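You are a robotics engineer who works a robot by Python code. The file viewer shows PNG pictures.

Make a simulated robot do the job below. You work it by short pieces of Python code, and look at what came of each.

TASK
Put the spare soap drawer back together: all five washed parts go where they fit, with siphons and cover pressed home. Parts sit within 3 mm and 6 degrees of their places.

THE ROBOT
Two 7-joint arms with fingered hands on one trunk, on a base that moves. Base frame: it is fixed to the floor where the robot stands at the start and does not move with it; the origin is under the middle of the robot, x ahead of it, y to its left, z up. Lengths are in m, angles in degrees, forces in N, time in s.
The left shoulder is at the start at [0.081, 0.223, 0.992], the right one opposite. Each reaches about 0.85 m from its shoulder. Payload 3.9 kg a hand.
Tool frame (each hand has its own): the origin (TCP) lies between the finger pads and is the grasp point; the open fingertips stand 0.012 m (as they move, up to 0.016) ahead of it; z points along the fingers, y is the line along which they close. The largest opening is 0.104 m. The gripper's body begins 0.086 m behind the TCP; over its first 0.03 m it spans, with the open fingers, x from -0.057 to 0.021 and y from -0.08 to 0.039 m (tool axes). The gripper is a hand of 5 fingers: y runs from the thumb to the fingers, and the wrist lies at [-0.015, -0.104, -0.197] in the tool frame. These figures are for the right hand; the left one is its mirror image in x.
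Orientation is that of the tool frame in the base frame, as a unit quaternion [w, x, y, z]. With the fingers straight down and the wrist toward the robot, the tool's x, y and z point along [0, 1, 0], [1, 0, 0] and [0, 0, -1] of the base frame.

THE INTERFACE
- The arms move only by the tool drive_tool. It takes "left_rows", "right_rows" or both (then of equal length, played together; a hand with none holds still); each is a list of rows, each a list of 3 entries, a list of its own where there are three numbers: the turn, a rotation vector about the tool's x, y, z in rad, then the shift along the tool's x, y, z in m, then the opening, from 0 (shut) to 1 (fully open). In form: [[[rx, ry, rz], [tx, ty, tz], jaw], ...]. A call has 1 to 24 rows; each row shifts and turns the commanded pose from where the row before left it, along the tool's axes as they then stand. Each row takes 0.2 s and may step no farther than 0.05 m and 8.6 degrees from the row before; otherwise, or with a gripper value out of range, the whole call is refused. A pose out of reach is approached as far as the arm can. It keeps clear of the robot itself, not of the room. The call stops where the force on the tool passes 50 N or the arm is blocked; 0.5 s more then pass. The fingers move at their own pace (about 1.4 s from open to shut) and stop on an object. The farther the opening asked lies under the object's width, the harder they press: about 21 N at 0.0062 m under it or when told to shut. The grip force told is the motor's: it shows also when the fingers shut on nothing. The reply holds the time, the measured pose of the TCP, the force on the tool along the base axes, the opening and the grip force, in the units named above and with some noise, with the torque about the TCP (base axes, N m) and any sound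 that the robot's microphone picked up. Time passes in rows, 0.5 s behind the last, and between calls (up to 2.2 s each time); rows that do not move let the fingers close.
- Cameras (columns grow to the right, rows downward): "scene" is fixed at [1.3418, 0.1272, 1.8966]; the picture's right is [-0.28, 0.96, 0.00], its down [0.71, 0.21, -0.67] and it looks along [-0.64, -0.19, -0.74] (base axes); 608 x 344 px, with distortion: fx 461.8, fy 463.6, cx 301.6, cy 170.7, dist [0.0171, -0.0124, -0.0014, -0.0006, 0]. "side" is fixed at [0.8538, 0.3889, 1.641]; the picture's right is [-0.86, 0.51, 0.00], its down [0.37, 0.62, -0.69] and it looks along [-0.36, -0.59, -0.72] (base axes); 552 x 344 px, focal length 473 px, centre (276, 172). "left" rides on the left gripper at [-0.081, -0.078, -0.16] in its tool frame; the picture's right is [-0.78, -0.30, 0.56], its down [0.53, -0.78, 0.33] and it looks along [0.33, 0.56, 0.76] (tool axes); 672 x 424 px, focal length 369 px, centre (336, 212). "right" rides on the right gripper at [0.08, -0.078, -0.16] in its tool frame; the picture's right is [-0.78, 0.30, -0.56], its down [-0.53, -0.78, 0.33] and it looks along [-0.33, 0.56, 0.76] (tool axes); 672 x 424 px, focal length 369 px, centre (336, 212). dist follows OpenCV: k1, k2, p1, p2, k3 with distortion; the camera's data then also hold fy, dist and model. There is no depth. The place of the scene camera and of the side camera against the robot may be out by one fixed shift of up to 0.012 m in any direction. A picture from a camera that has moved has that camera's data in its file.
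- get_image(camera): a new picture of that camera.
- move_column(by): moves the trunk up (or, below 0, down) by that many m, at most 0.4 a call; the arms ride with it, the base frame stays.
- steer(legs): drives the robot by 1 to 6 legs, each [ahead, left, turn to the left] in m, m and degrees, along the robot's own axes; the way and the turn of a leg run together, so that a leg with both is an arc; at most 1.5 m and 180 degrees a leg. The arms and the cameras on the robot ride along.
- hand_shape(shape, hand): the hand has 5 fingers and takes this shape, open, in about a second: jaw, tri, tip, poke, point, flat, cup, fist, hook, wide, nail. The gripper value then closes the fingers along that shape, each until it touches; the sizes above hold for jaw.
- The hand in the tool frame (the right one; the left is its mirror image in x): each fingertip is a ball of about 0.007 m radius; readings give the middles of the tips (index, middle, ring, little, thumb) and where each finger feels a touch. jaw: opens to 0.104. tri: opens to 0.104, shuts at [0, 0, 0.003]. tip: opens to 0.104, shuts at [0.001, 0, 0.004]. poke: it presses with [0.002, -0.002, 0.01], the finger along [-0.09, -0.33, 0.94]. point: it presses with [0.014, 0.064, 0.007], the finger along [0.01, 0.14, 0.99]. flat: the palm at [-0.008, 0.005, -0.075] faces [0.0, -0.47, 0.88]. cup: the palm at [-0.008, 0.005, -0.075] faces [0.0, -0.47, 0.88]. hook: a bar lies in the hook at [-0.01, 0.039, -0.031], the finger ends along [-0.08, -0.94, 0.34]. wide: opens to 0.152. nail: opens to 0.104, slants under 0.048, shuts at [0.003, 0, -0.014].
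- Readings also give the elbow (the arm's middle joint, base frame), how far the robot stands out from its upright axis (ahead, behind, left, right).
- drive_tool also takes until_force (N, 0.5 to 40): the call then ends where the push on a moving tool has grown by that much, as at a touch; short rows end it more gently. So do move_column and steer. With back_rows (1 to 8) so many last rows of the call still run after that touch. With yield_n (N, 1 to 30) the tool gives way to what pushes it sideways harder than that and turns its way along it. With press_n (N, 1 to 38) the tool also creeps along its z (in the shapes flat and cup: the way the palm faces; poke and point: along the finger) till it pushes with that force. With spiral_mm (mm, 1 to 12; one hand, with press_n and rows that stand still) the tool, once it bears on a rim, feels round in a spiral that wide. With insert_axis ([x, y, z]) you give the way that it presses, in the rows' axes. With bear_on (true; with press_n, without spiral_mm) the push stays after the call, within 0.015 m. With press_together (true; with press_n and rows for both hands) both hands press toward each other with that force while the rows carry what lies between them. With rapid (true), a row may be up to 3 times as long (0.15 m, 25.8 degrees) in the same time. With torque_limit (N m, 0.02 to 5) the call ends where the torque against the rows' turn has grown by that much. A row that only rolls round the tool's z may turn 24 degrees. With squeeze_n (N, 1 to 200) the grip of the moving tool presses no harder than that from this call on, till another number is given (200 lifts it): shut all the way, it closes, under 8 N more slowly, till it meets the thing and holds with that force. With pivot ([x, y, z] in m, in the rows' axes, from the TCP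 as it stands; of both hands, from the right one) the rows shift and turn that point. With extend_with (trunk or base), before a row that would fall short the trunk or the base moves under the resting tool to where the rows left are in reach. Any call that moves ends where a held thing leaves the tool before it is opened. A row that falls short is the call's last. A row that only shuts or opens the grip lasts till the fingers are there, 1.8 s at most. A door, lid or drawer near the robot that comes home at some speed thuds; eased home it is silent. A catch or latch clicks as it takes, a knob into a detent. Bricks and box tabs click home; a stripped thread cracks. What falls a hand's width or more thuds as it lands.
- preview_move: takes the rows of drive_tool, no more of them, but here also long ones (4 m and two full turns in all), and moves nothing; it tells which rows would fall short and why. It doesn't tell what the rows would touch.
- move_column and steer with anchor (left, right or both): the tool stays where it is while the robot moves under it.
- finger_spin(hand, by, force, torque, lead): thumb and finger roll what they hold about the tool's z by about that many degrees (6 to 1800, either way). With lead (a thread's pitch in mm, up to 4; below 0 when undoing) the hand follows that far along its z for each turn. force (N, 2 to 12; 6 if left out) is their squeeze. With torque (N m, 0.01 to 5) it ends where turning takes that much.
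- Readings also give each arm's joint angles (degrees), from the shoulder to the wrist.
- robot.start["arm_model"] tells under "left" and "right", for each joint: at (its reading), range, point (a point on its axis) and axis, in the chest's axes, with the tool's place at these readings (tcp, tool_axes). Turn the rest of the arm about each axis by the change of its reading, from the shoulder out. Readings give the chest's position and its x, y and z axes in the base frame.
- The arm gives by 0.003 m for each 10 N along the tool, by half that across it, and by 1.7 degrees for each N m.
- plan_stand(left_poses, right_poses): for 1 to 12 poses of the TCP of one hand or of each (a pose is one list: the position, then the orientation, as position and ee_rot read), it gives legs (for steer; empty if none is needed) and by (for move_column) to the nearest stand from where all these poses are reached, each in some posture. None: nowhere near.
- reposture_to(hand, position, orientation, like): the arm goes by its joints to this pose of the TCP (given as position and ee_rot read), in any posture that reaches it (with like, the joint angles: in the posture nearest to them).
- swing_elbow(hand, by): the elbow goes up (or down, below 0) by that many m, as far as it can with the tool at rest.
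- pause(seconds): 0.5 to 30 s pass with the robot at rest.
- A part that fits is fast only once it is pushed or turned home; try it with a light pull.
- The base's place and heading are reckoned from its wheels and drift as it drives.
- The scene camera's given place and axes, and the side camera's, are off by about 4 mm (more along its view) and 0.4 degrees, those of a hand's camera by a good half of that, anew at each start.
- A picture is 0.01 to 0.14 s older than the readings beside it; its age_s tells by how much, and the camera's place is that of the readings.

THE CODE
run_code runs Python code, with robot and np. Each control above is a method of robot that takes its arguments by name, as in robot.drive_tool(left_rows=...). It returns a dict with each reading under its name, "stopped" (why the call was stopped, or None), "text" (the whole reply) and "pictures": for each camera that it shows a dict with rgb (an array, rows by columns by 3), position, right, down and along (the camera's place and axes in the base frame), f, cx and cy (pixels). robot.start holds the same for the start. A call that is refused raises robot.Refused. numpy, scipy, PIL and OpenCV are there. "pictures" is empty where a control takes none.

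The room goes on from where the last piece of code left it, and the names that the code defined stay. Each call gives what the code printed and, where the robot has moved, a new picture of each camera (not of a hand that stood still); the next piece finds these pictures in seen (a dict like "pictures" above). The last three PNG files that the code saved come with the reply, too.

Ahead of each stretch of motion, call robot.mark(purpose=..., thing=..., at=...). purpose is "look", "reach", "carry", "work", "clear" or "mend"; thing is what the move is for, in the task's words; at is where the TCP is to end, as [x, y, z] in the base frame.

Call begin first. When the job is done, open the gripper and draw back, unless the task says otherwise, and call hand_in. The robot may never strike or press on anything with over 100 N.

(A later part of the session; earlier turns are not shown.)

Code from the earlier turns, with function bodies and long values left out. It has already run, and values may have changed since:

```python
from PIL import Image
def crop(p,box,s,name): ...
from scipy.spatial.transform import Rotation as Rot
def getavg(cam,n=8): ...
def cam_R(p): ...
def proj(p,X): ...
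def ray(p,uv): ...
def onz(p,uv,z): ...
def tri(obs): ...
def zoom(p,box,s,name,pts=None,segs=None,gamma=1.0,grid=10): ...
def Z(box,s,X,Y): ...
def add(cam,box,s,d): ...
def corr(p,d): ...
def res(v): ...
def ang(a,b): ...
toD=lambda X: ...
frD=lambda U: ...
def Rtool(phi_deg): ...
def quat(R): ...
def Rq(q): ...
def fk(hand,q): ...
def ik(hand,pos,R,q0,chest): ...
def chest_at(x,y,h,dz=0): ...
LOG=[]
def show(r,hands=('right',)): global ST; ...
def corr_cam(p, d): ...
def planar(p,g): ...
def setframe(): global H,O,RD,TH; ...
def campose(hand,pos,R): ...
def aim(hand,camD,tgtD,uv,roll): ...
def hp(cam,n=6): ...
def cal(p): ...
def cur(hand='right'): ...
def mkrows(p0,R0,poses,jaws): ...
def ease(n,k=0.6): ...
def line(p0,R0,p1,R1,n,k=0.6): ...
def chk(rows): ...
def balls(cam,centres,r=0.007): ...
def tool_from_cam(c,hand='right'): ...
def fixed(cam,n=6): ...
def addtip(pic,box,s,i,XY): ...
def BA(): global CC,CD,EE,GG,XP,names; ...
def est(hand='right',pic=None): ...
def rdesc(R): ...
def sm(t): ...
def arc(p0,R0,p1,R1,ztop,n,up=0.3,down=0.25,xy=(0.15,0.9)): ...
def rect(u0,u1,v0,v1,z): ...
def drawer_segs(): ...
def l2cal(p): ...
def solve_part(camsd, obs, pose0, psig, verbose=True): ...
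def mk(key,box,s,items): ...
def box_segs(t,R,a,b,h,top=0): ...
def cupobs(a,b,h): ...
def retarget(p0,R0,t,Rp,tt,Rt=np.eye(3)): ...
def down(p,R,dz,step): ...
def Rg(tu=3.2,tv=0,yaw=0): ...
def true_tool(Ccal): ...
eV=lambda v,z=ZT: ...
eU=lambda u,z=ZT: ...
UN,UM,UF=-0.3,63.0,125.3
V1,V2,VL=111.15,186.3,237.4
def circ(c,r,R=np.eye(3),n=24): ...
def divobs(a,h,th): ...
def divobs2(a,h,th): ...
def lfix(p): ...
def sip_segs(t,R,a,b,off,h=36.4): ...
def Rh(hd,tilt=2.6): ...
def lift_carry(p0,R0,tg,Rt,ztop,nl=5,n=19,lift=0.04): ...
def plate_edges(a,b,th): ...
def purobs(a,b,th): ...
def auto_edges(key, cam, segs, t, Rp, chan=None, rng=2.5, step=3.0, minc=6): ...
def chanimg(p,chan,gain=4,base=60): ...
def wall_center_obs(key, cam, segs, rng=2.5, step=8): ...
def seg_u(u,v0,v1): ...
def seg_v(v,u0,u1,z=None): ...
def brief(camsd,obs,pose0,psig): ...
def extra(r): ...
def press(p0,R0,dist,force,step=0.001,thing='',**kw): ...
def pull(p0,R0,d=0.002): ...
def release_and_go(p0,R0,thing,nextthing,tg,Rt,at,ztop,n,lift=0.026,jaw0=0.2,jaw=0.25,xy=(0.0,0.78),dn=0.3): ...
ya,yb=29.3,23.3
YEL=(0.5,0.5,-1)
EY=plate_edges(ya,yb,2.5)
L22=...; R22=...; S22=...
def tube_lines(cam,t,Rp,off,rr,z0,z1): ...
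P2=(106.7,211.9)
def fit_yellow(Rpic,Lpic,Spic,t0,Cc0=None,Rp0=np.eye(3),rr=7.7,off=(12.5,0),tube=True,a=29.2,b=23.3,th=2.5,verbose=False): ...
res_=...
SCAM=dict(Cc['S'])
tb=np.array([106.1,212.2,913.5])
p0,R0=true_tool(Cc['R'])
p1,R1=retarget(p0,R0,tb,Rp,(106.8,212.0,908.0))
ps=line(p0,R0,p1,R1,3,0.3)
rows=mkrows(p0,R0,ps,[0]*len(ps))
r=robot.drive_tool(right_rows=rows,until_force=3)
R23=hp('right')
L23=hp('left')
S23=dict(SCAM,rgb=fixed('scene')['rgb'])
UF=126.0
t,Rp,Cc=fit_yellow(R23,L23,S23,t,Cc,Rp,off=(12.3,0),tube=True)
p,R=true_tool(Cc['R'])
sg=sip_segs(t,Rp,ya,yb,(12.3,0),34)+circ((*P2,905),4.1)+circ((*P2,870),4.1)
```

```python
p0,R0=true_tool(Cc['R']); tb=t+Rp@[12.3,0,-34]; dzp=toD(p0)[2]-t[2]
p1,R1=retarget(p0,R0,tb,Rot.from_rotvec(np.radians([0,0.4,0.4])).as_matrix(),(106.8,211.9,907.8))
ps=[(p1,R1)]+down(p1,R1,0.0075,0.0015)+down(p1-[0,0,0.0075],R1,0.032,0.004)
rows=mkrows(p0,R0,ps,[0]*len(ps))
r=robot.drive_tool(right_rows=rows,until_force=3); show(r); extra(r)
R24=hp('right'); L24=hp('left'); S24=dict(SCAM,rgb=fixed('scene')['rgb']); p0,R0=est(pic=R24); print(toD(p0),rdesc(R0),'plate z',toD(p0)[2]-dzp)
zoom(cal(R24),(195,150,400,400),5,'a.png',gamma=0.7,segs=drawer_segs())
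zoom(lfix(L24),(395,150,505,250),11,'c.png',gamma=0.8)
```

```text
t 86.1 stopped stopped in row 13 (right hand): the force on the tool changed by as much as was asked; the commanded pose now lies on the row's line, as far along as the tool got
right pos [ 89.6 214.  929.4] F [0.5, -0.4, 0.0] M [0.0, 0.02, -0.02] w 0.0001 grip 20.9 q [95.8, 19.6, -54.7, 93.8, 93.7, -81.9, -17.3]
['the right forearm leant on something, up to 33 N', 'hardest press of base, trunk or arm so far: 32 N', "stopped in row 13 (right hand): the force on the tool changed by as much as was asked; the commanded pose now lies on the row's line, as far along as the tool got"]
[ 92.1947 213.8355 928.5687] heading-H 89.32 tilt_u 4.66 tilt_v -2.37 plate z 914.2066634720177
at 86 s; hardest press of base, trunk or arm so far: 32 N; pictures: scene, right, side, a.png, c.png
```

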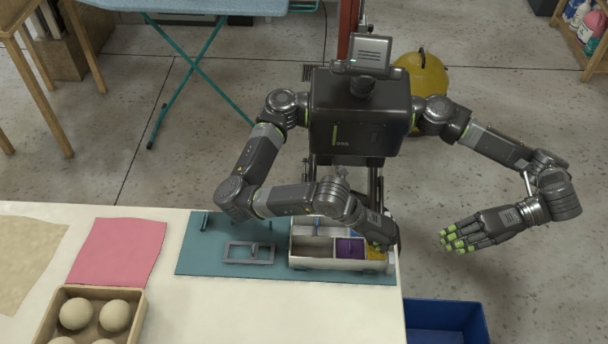

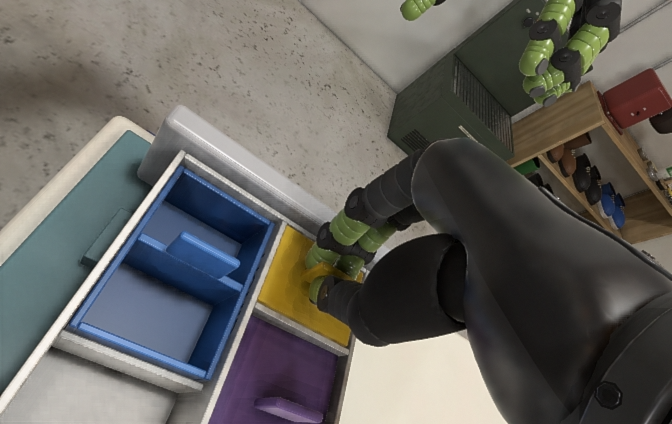

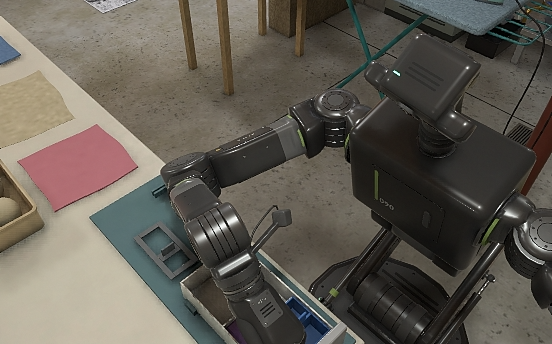

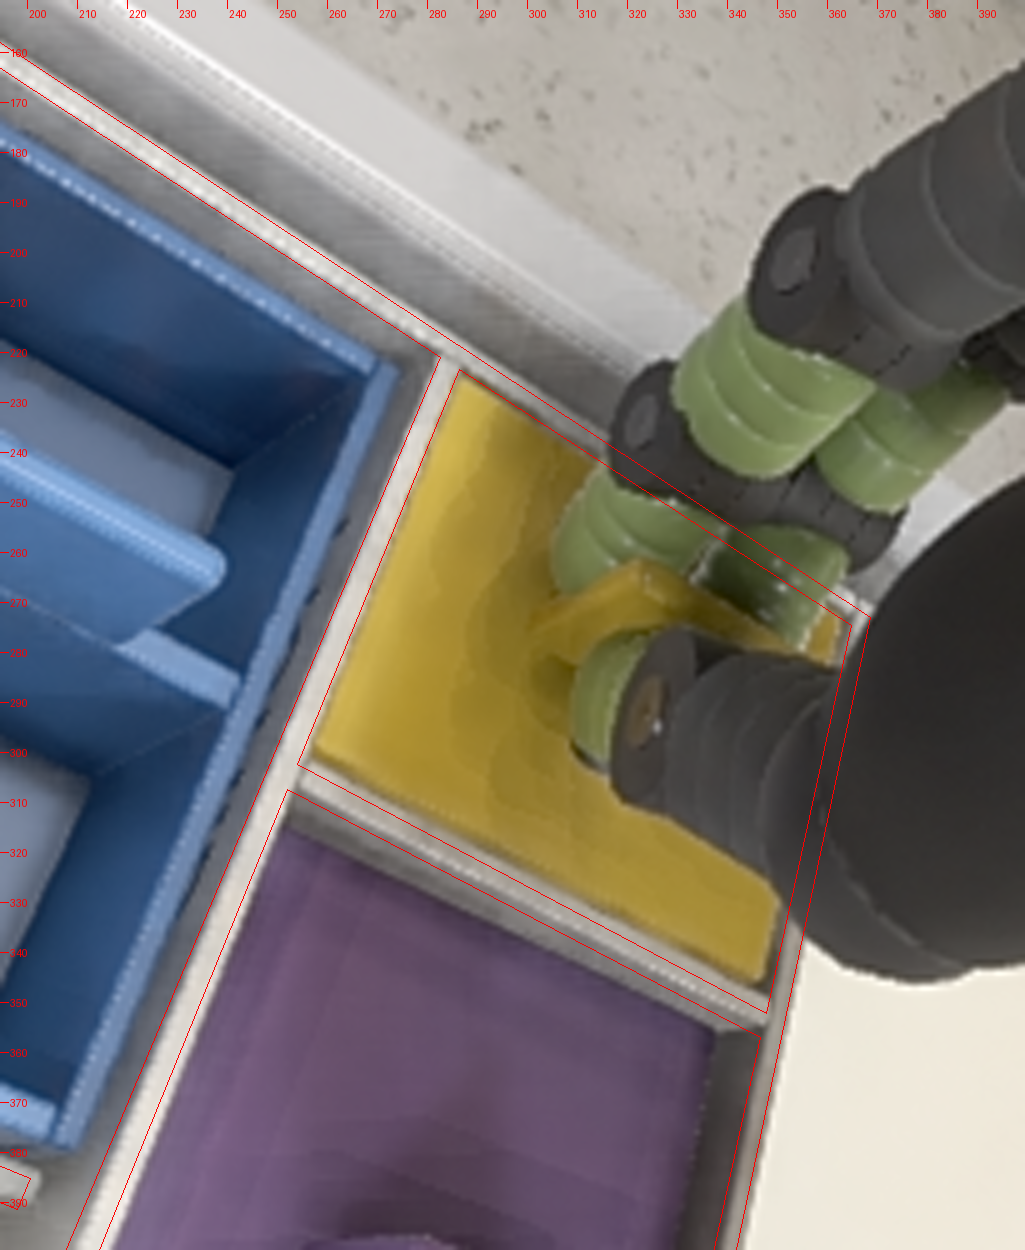

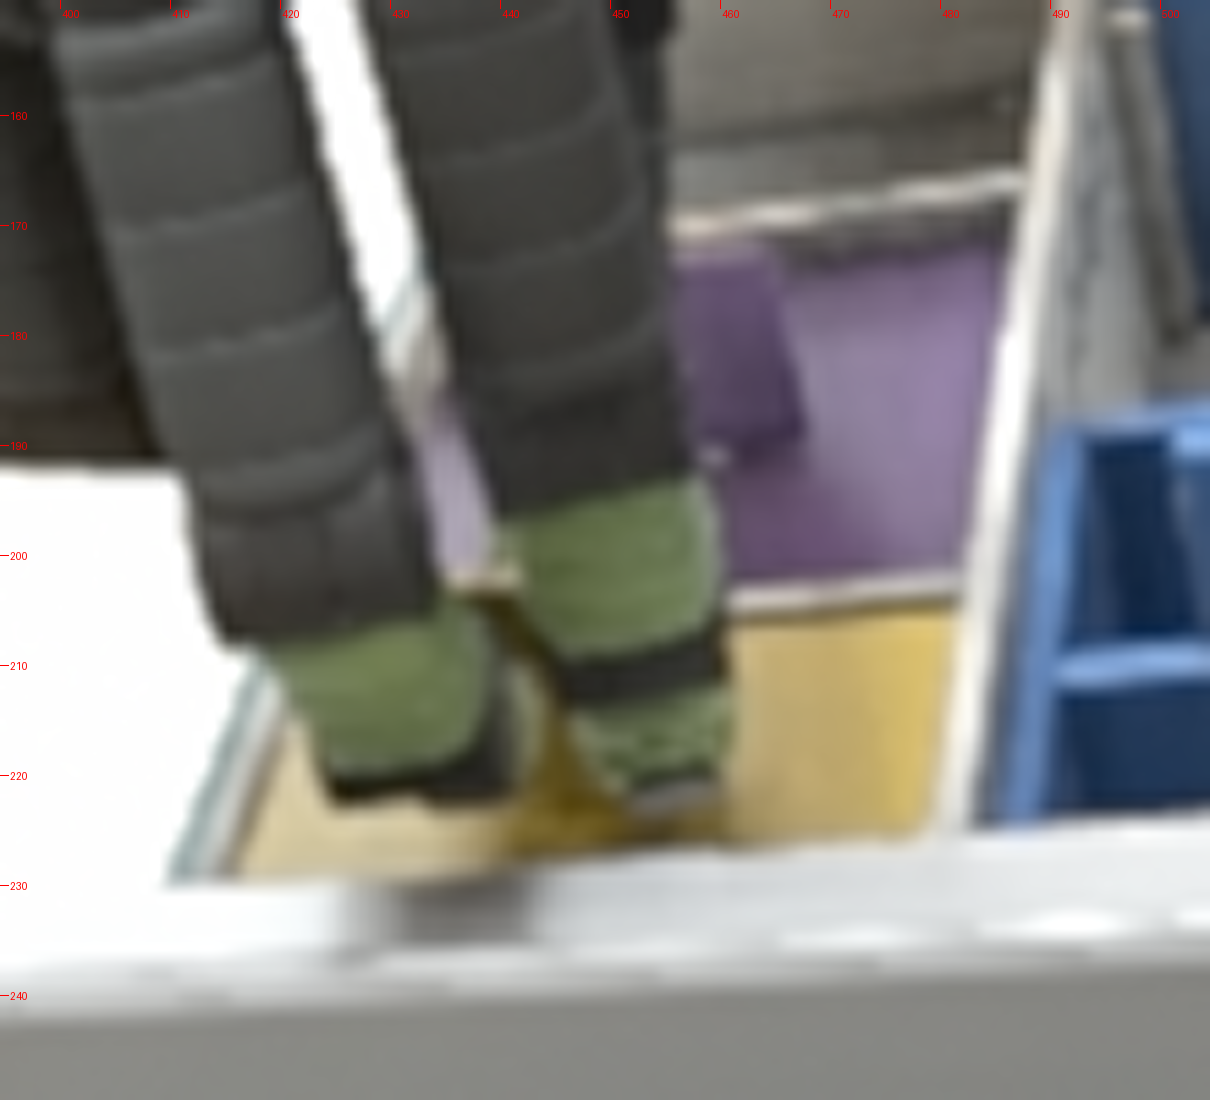

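```python
for L in LOG[-16:]: print(L['time_s'],'tcp',toD(L['right_position']).round(),'elbow',toD(L['right_elbow']).round(),L['right_joint angles'])
print(ST['text'])
LL=hp('left')
zoom(S24,(170,130,410,290),6,'a.png',gamma=0.8)
zoom(lfix(LL),(420,0,672,160),6,'b.png',gamma=0.8)
zoom(fixed('side'),(90,120,290,300),7,'c.png',gamma=0.8)
```

```text
42.9 tcp [ 28.  64. 930.] elbow [ -85. -280.  983.] [99.2, 47.5, -57.7, 111.2, 114.0, -81.7, -25.1]
45.1 tcp [ 28.  64. 955.] elbow [ -83. -276.  992.] [102.1, 46.0, -56.4, 109.1, 115.8, -84.3, -23.7]
47.9 tcp [   2. -148.  944.] elbow [-223. -369.  983.] [91.8, 75.1, -47.1, 103.2, 128.6, -98.1, -50.6]
51.9 tcp [  17. -165.  948.] elbow [-245. -373. 1001.] [98.1, 79.7, -47.8, 133.5, 77.2, -100.9, 62.1]
54.2 tcp [  16. -166.  920.] elbow [-261. -376.  997.] [93.6, 82.5, -49.8, 136.3, 73.6, -96.2, 63.7]
60.2 tcp [ 96. 147. 965.] elbow [ -18. -179.  981.] [99.9, 25.4, -51.6, 91.3, 102.0, -89.5, -21.0]
62.4 tcp [ 91. 147. 951.] elbow [ -23. -180.  968.] [97.3, 25.8, -50.9, 92.0, 103.1, -89.3, -24.2]
65.4 tcp [ 92. 148. 923.] elbow [ -21. -185.  949.] [94.0, 26.8, -51.6, 94.6, 100.7, -87.1, -24.5]
67.4 tcp [ 92. 148. 922.] elbow [ -25. -187.  948.] [93.8, 26.8, -51.4, 94.6, 100.6, -87.1, -24.5]
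68.5 tcp [ 91. 148. 923.] elbow [ -28. -184.  949.] [94.0, 26.6, -51.5, 94.6, 100.5, -87.2, -24.4]
70.6 tcp [ 92. 148. 951.] elbow [ -18. -176.  965.] [97.0, 25.5, -50.3, 92.4, 102.1, -89.3, -23.5]
74.4 tcp [ -1. -57. 949.] elbow [-160. -335.  945.] [82.6, 61.4, -31.5, 113.2, 120.4, -95.6, -34.2]
77.0 tcp [  1. -57. 919.] elbow [-174. -340.  938.] [78.6, 63.9, -33.0, 115.6, 118.9, -91.8, -37.3]
82.0 tcp [ 92. 213. 962.] elbow [  -4. -128.  985.] [100.5, 16.4, -53.7, 86.8, 99.0, -86.9, -20.3]
83.0 tcp [ 91. 210. 959.] elbow [  -9. -137.  978.] [99.4, 18.4, -53.7, 91.2, 96.4, -84.2, -16.9]
86.1 tcp [ 90. 214. 929.] elbow [ -12. -147.  956.] [95.8, 19.6, -54.7, 93.8, 93.7, -81.9, -17.3]
time_s: 86.1
left_position: [0.6626, 0.3159, 1.0038]
left_ee_rot: [0.3, 0.894, 0.325, -0.068]
left_ft_force: [0.4, -0.1, 0.4]
left_ft_torque: [0.04, 0.05, -0.01]
left_width: 0.1035
left_finger_force: 0.1
left_shape: jaw
left_fingertips: [[-0.006, 0.0585, 0.003], [0.0117, 0.0591, 0.0038], [0.0278, 0.0606, -0.0001], [0.0436, 0.057, -0.019], [0.0005, -0.0591, 0.0015]]
left_joint angles: [85.0, 61.7, -41.2, 94.8, 130.5, -70.4, -22.9]
left_elbow: [0.3405, 0.5385, 0.9518]
right_position: [0.6923, 0.1445, 0.9294]
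right_ee_rot: [0.015, -0.103, 0.994, 0.043]
right_ft_force: [0.5, -0.4, 0.0]
right_ft_torque: [0.0, 0.02, -0.02]
right_width: 0.0001
right_finger_force: 20.9
right_shape: tri
right_fingertips: [[0.0097, 0.0047, 0.0029], [-0.0075, 0.0062, 0.0039], [-0.025, -0.0036, -0.0658], [-0.0368, -0.0064, -0.0713], [-0.0002, -0.0082, 0.0027]]
right_touch: [[0.0086, 0.0015, 0.0031], [-0.0084, 0.0011, 0.0028], -, -, [-0.0002, -0.003, 0.0035]]
right_joint angles: [95.8, 19.6, -54.7, 93.8, 93.7, -81.9, -17.3]
right_elbow: [0.6722, -0.2305, 0.9563]
right joints allow a turn about the tool's z of: [200.0, -120.0]
the right forearm leant on something, up to 33 N
trunk travel left (down, up): [-0.126, 0.265]
robot x, y, heading: [0.2177, -0.008, 13.3]
stands out: [0.583, 0.439, 0.585, 0.389]
chest position: [0.2589, 0.0059, 1.002]
chest axes: [[0.9428, 0.2217, -0.249], [-0.2302, 0.9731, -0.0049], [0.2412, 0.062, 0.9685]]
hardest press of base, trunk or arm so far: 32 N
stopped in row 13 (right hand): the force on the tool changed by as much as was asked; the commanded pose now lies on the row's line, as far along as the tool got
at 86 s; hardest press of base, trunk or arm so far: 32 N; pictures: a.png, b.png, c.png
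```

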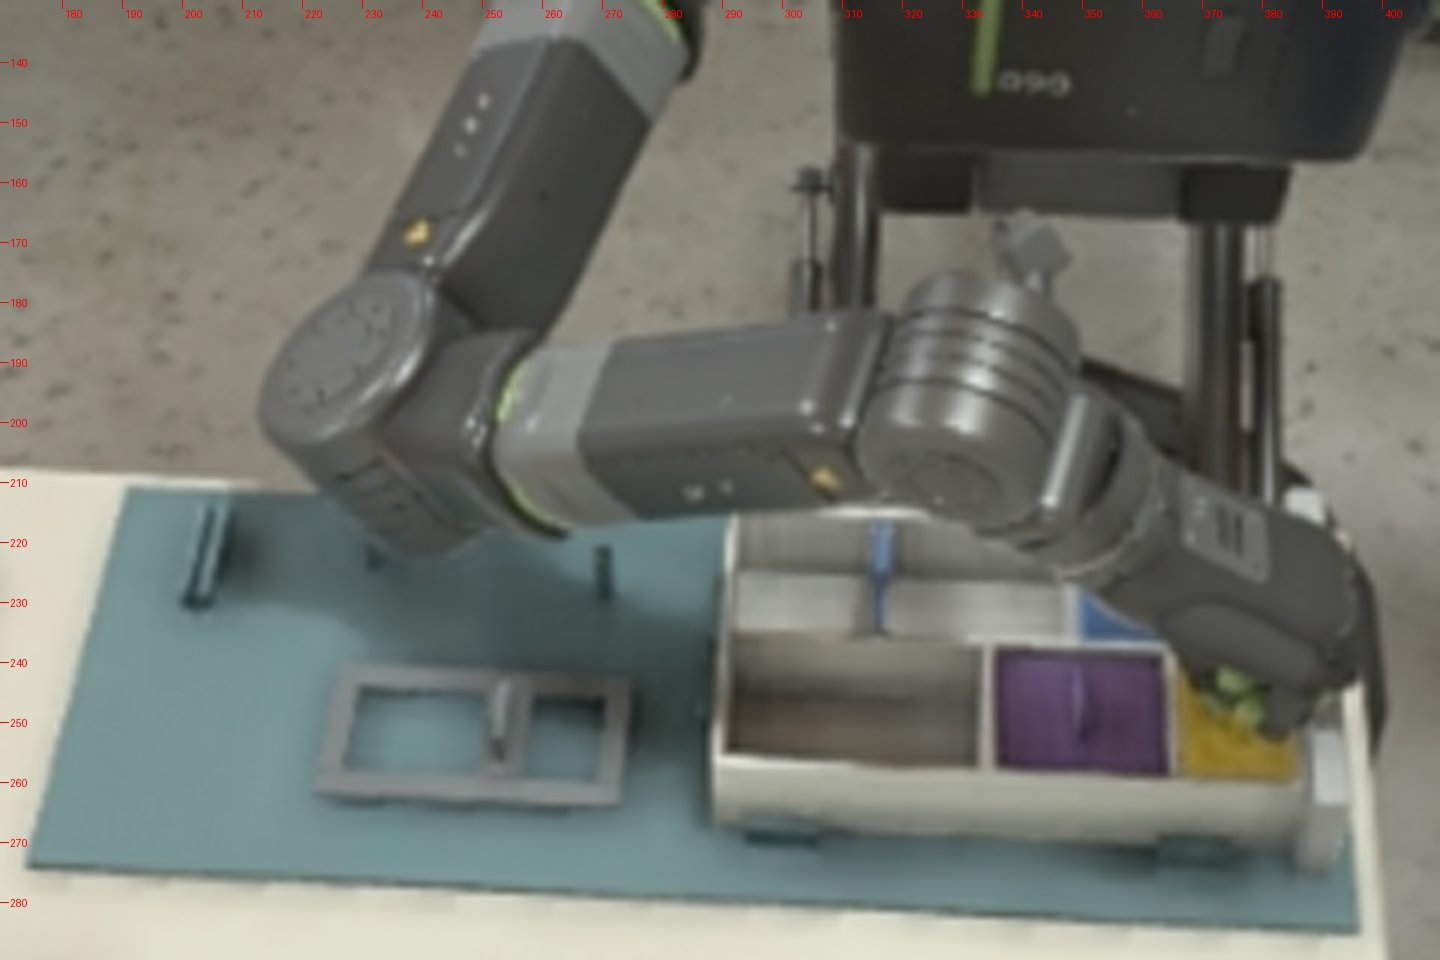

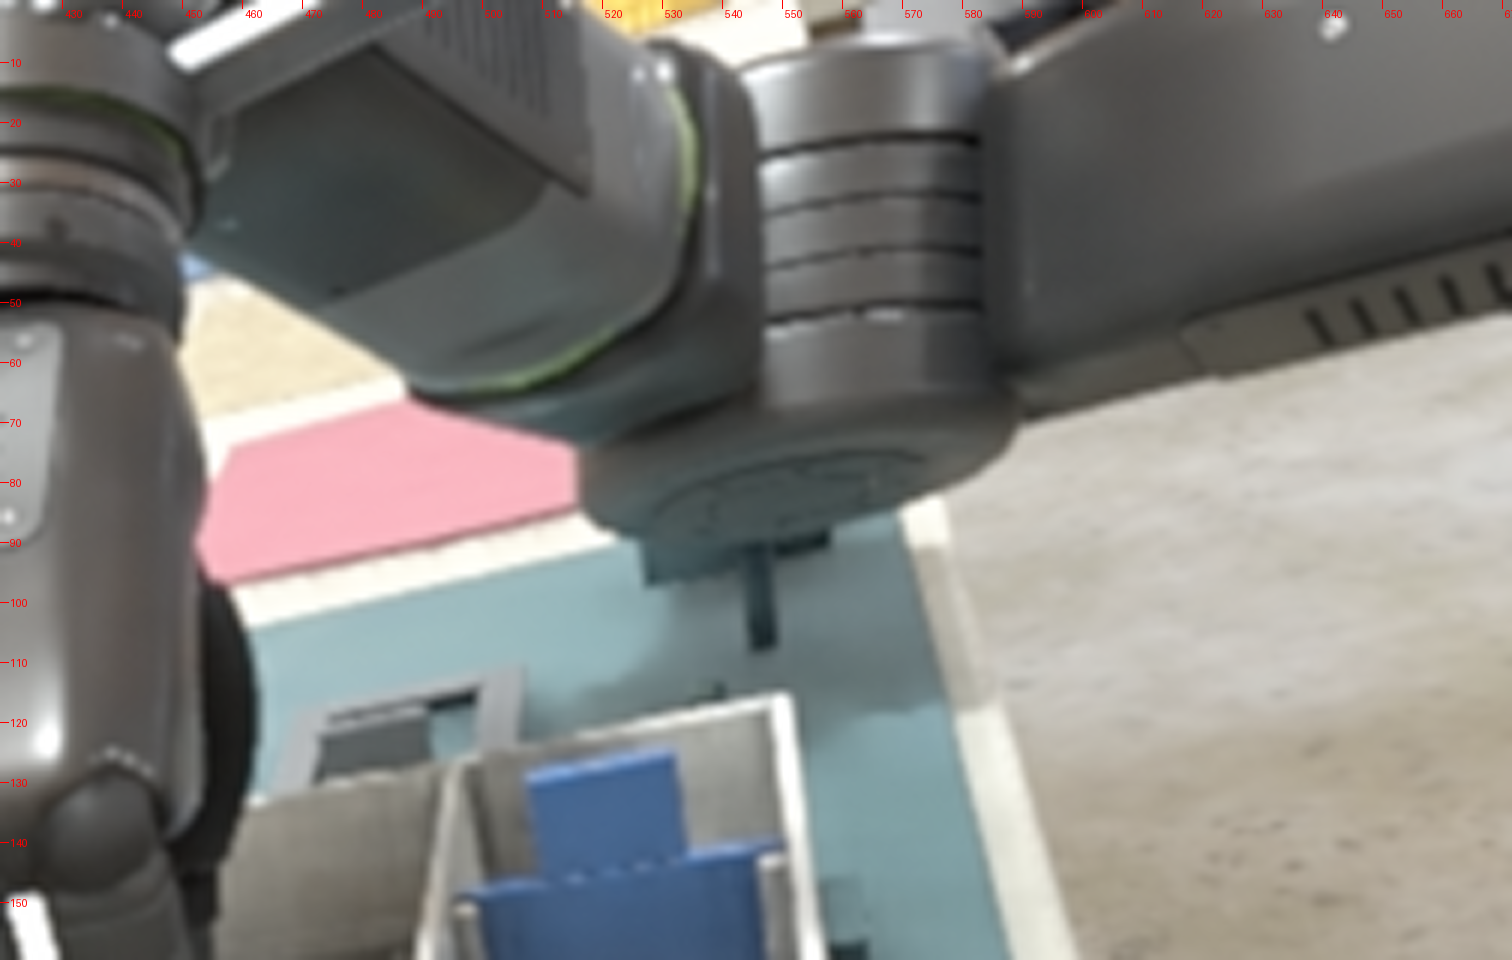

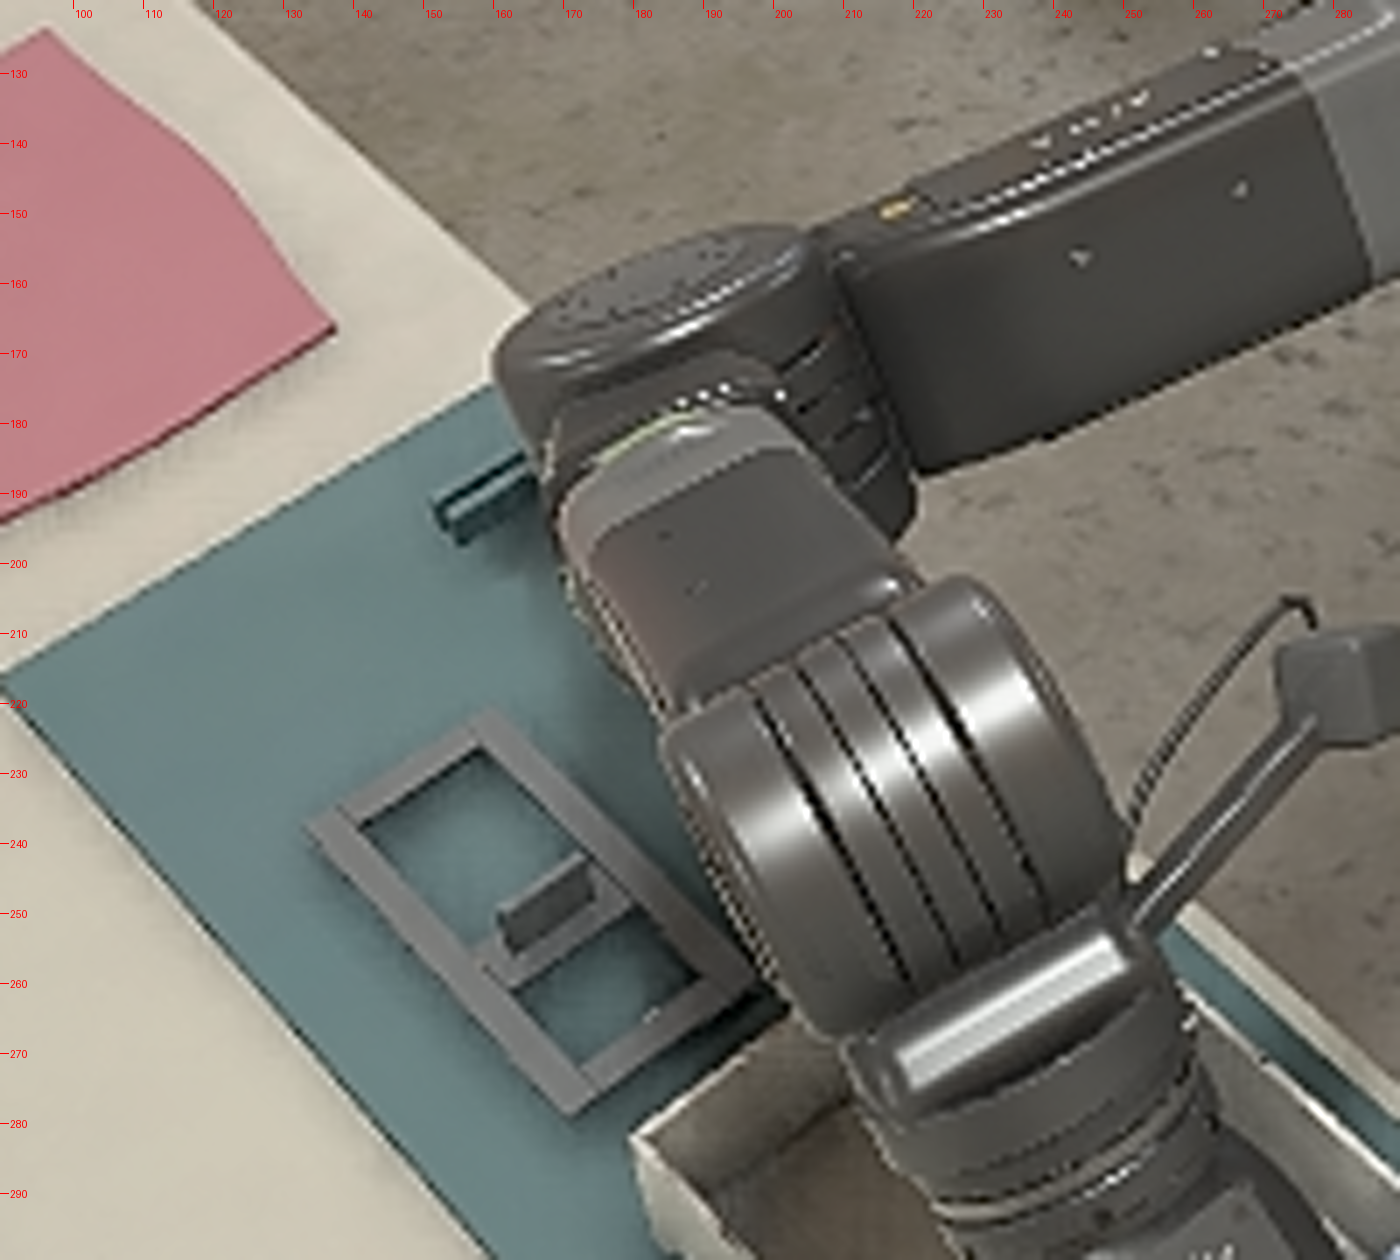

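```python
robot.mark(purpose='mend',thing='yellow siphon',at=[float(x) for x in p0])
r=robot.swing_elbow(hand='right',by=0.06); show(r); extra(r); print('elbow',toD(r['right_elbow']).round(),r['chest position'],r.get('right_touch'))
R25=hp('right'); L25=hp('left'); S25=dict(SCAM,rgb=fixed('scene')['rgb']); p0,R0=est(pic=R25); print(toD(p0),rdesc(R0),'plate z',toD(p0)[2]-dzp)
zoom(cal(R25),(195,150,400,400),5,'a.png',gamma=0.7,segs=drawer_segs())
zoom(lfix(L25),(380,0,672,260),5,'c.png',gamma=0.8)
```

```text
t 86.9 stopped stopped (right hand): the arm was blocked (forearm on something outside); the commanded pose is now the measured one
right pos [ 90.5 215.7 929.7] F [1.3, -0.8, 0.0] M [-0.04, -0.05, 0.04] w 0.0001 grip 21.0 q [96.3, 19.9, -55.4, 93.9, 94.2, -81.3, -17.2]
['the right forearm leant on something, up to 42 N', 'hardest press of base, trunk or arm so far: 34 N', 'stops so far: 1', 'stopped (right hand): the arm was blocked (forearm on something outside); the commanded pose is now the measured one']
elbow [  -8. -150.  963.] [0.2589, 0.0063, 1.0019] [[0.0087, 0.0007, 0.0028], [-0.008, 0.0009, 0.0031], None, None, [-0.0001, -0.0031, 0.0029]]
[ 90.9368 214.2661 929.1105] heading-H 89.22 tilt_u 4.50 tilt_v -2.47 plate z 914.748456490787
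at 87 s; hardest press of base, trunk or arm so far: 34 N; pictures: scene, side, a.png, c.png
```

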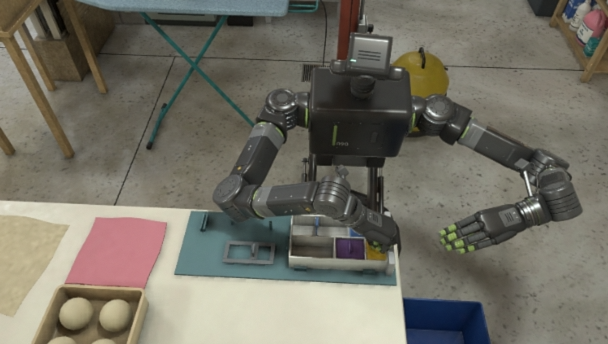

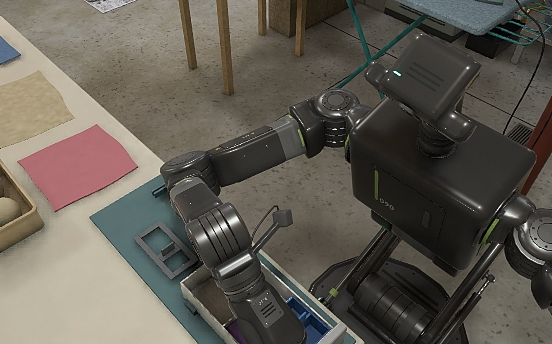

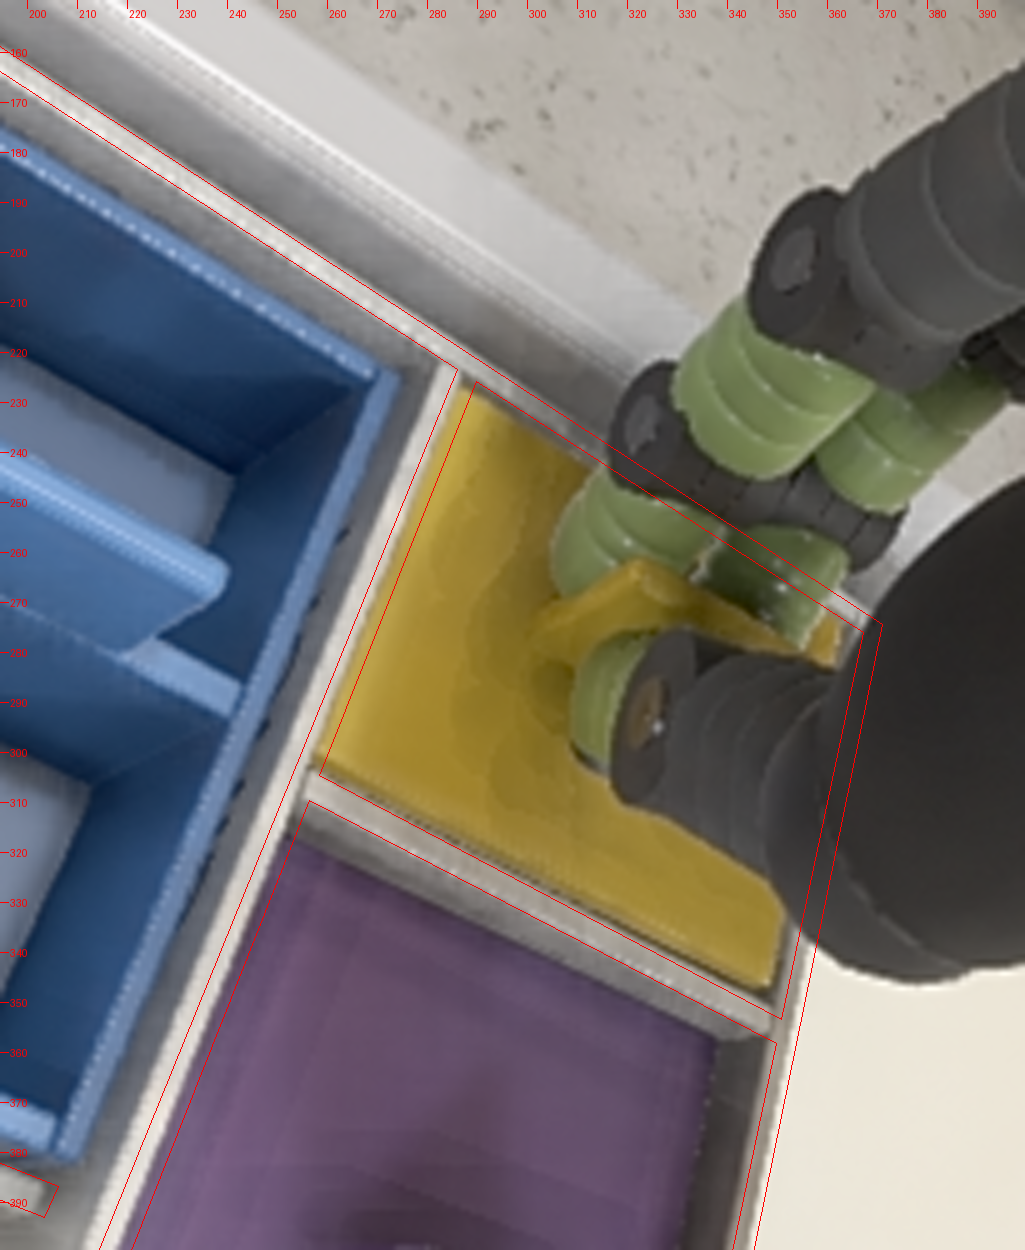

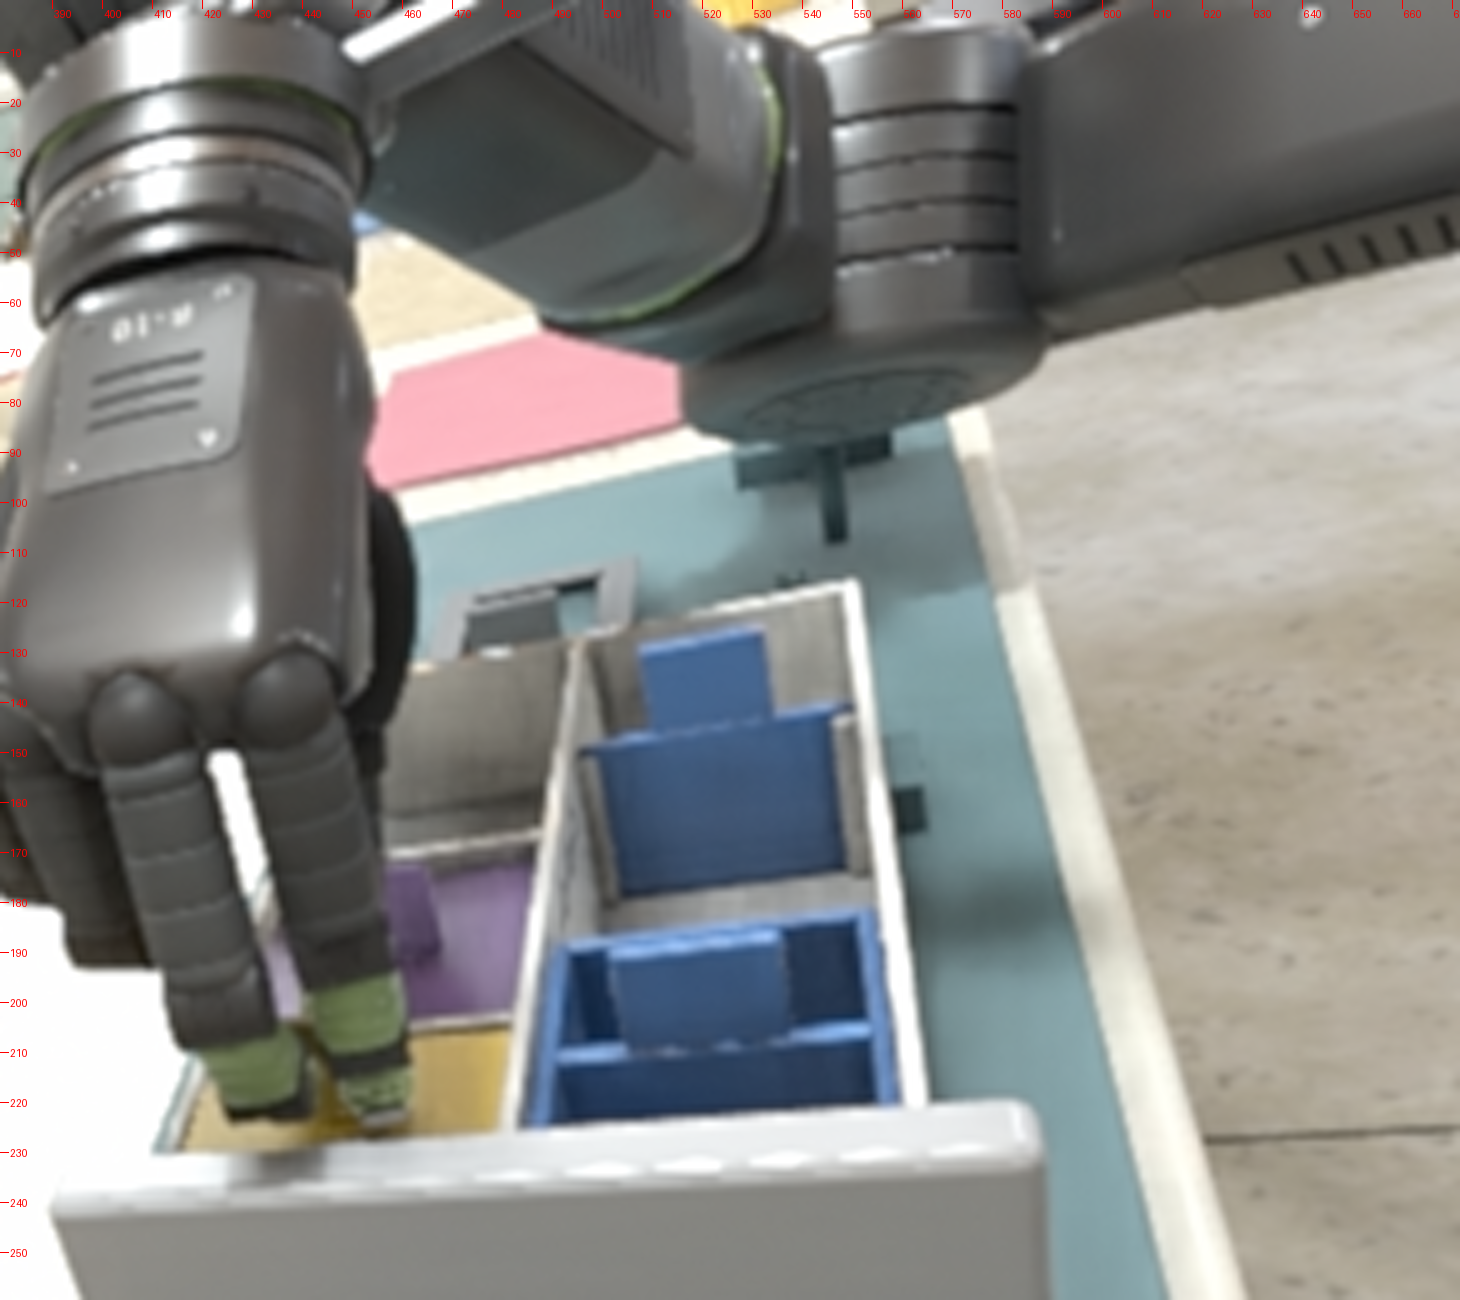

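```python
SC=fixed('scene'); SD=fixed('side')
Image.fromarray(np.clip(SC['rgb'],0,255).astype(np.uint8)).resize((1216,688),Image.BICUBIC).save('a.png')
Image.fromarray(np.clip(SD['rgb'],0,255).astype(np.uint8)).resize((1104,688),Image.BICUBIC).save('b.png')
r=robot.get_image(camera='right'); print(r['text'])
Image.fromarray(r['pictures']['right']['rgb']).save('c.png')
print(robot.start['arm_model']['right'])
```

```text
taken
{'at': [133.07, 60.67, -57.73, 100.15, -89.82, 115.28, -141.67], 'range': [[-66.0, 170.0], [-23.0, 147.0], [-147.0, 147.0], [2.0, 144.0], [-164.0, 164.0], [-115.0, 115.0], [-172.0, 172.0]], 'point': [[0.0377, -0.1523, 0.0004], [0.0377, -0.2218, 0.0005], [0.0728, -0.3075, 0.0336], [0.158, -0.499, 0.1285], [0.176, -0.4603, 0.2177], [0.1979, -0.3447, 0.3863], [0.241, -0.3448, 0.3522]], 'axis': [[-0.0003, -1.0, 0.0012], [0.6845, -0.0011, -0.729], [0.3568, -0.8716, 0.3363], [-0.9182, -0.2609, 0.2981], [0.1065, 0.5622, 0.8201], [-0.3844, 0.784, -0.4874], [0.7837, -0.0019, -0.6212]], 'slides': [False, False, False, False, False, False, False], 'tcp': [0.3487, -0.3302, 0.2217], 'tool_axes': [[0.001, 1.0, -0.0018], [0.9677, -0.0005, 0.252], [0.252, -0.002, -0.9677]]}
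at 87 s; hardest press of base, trunk or arm so far: 34 N; pictures: a.png, b.png, c.png
```

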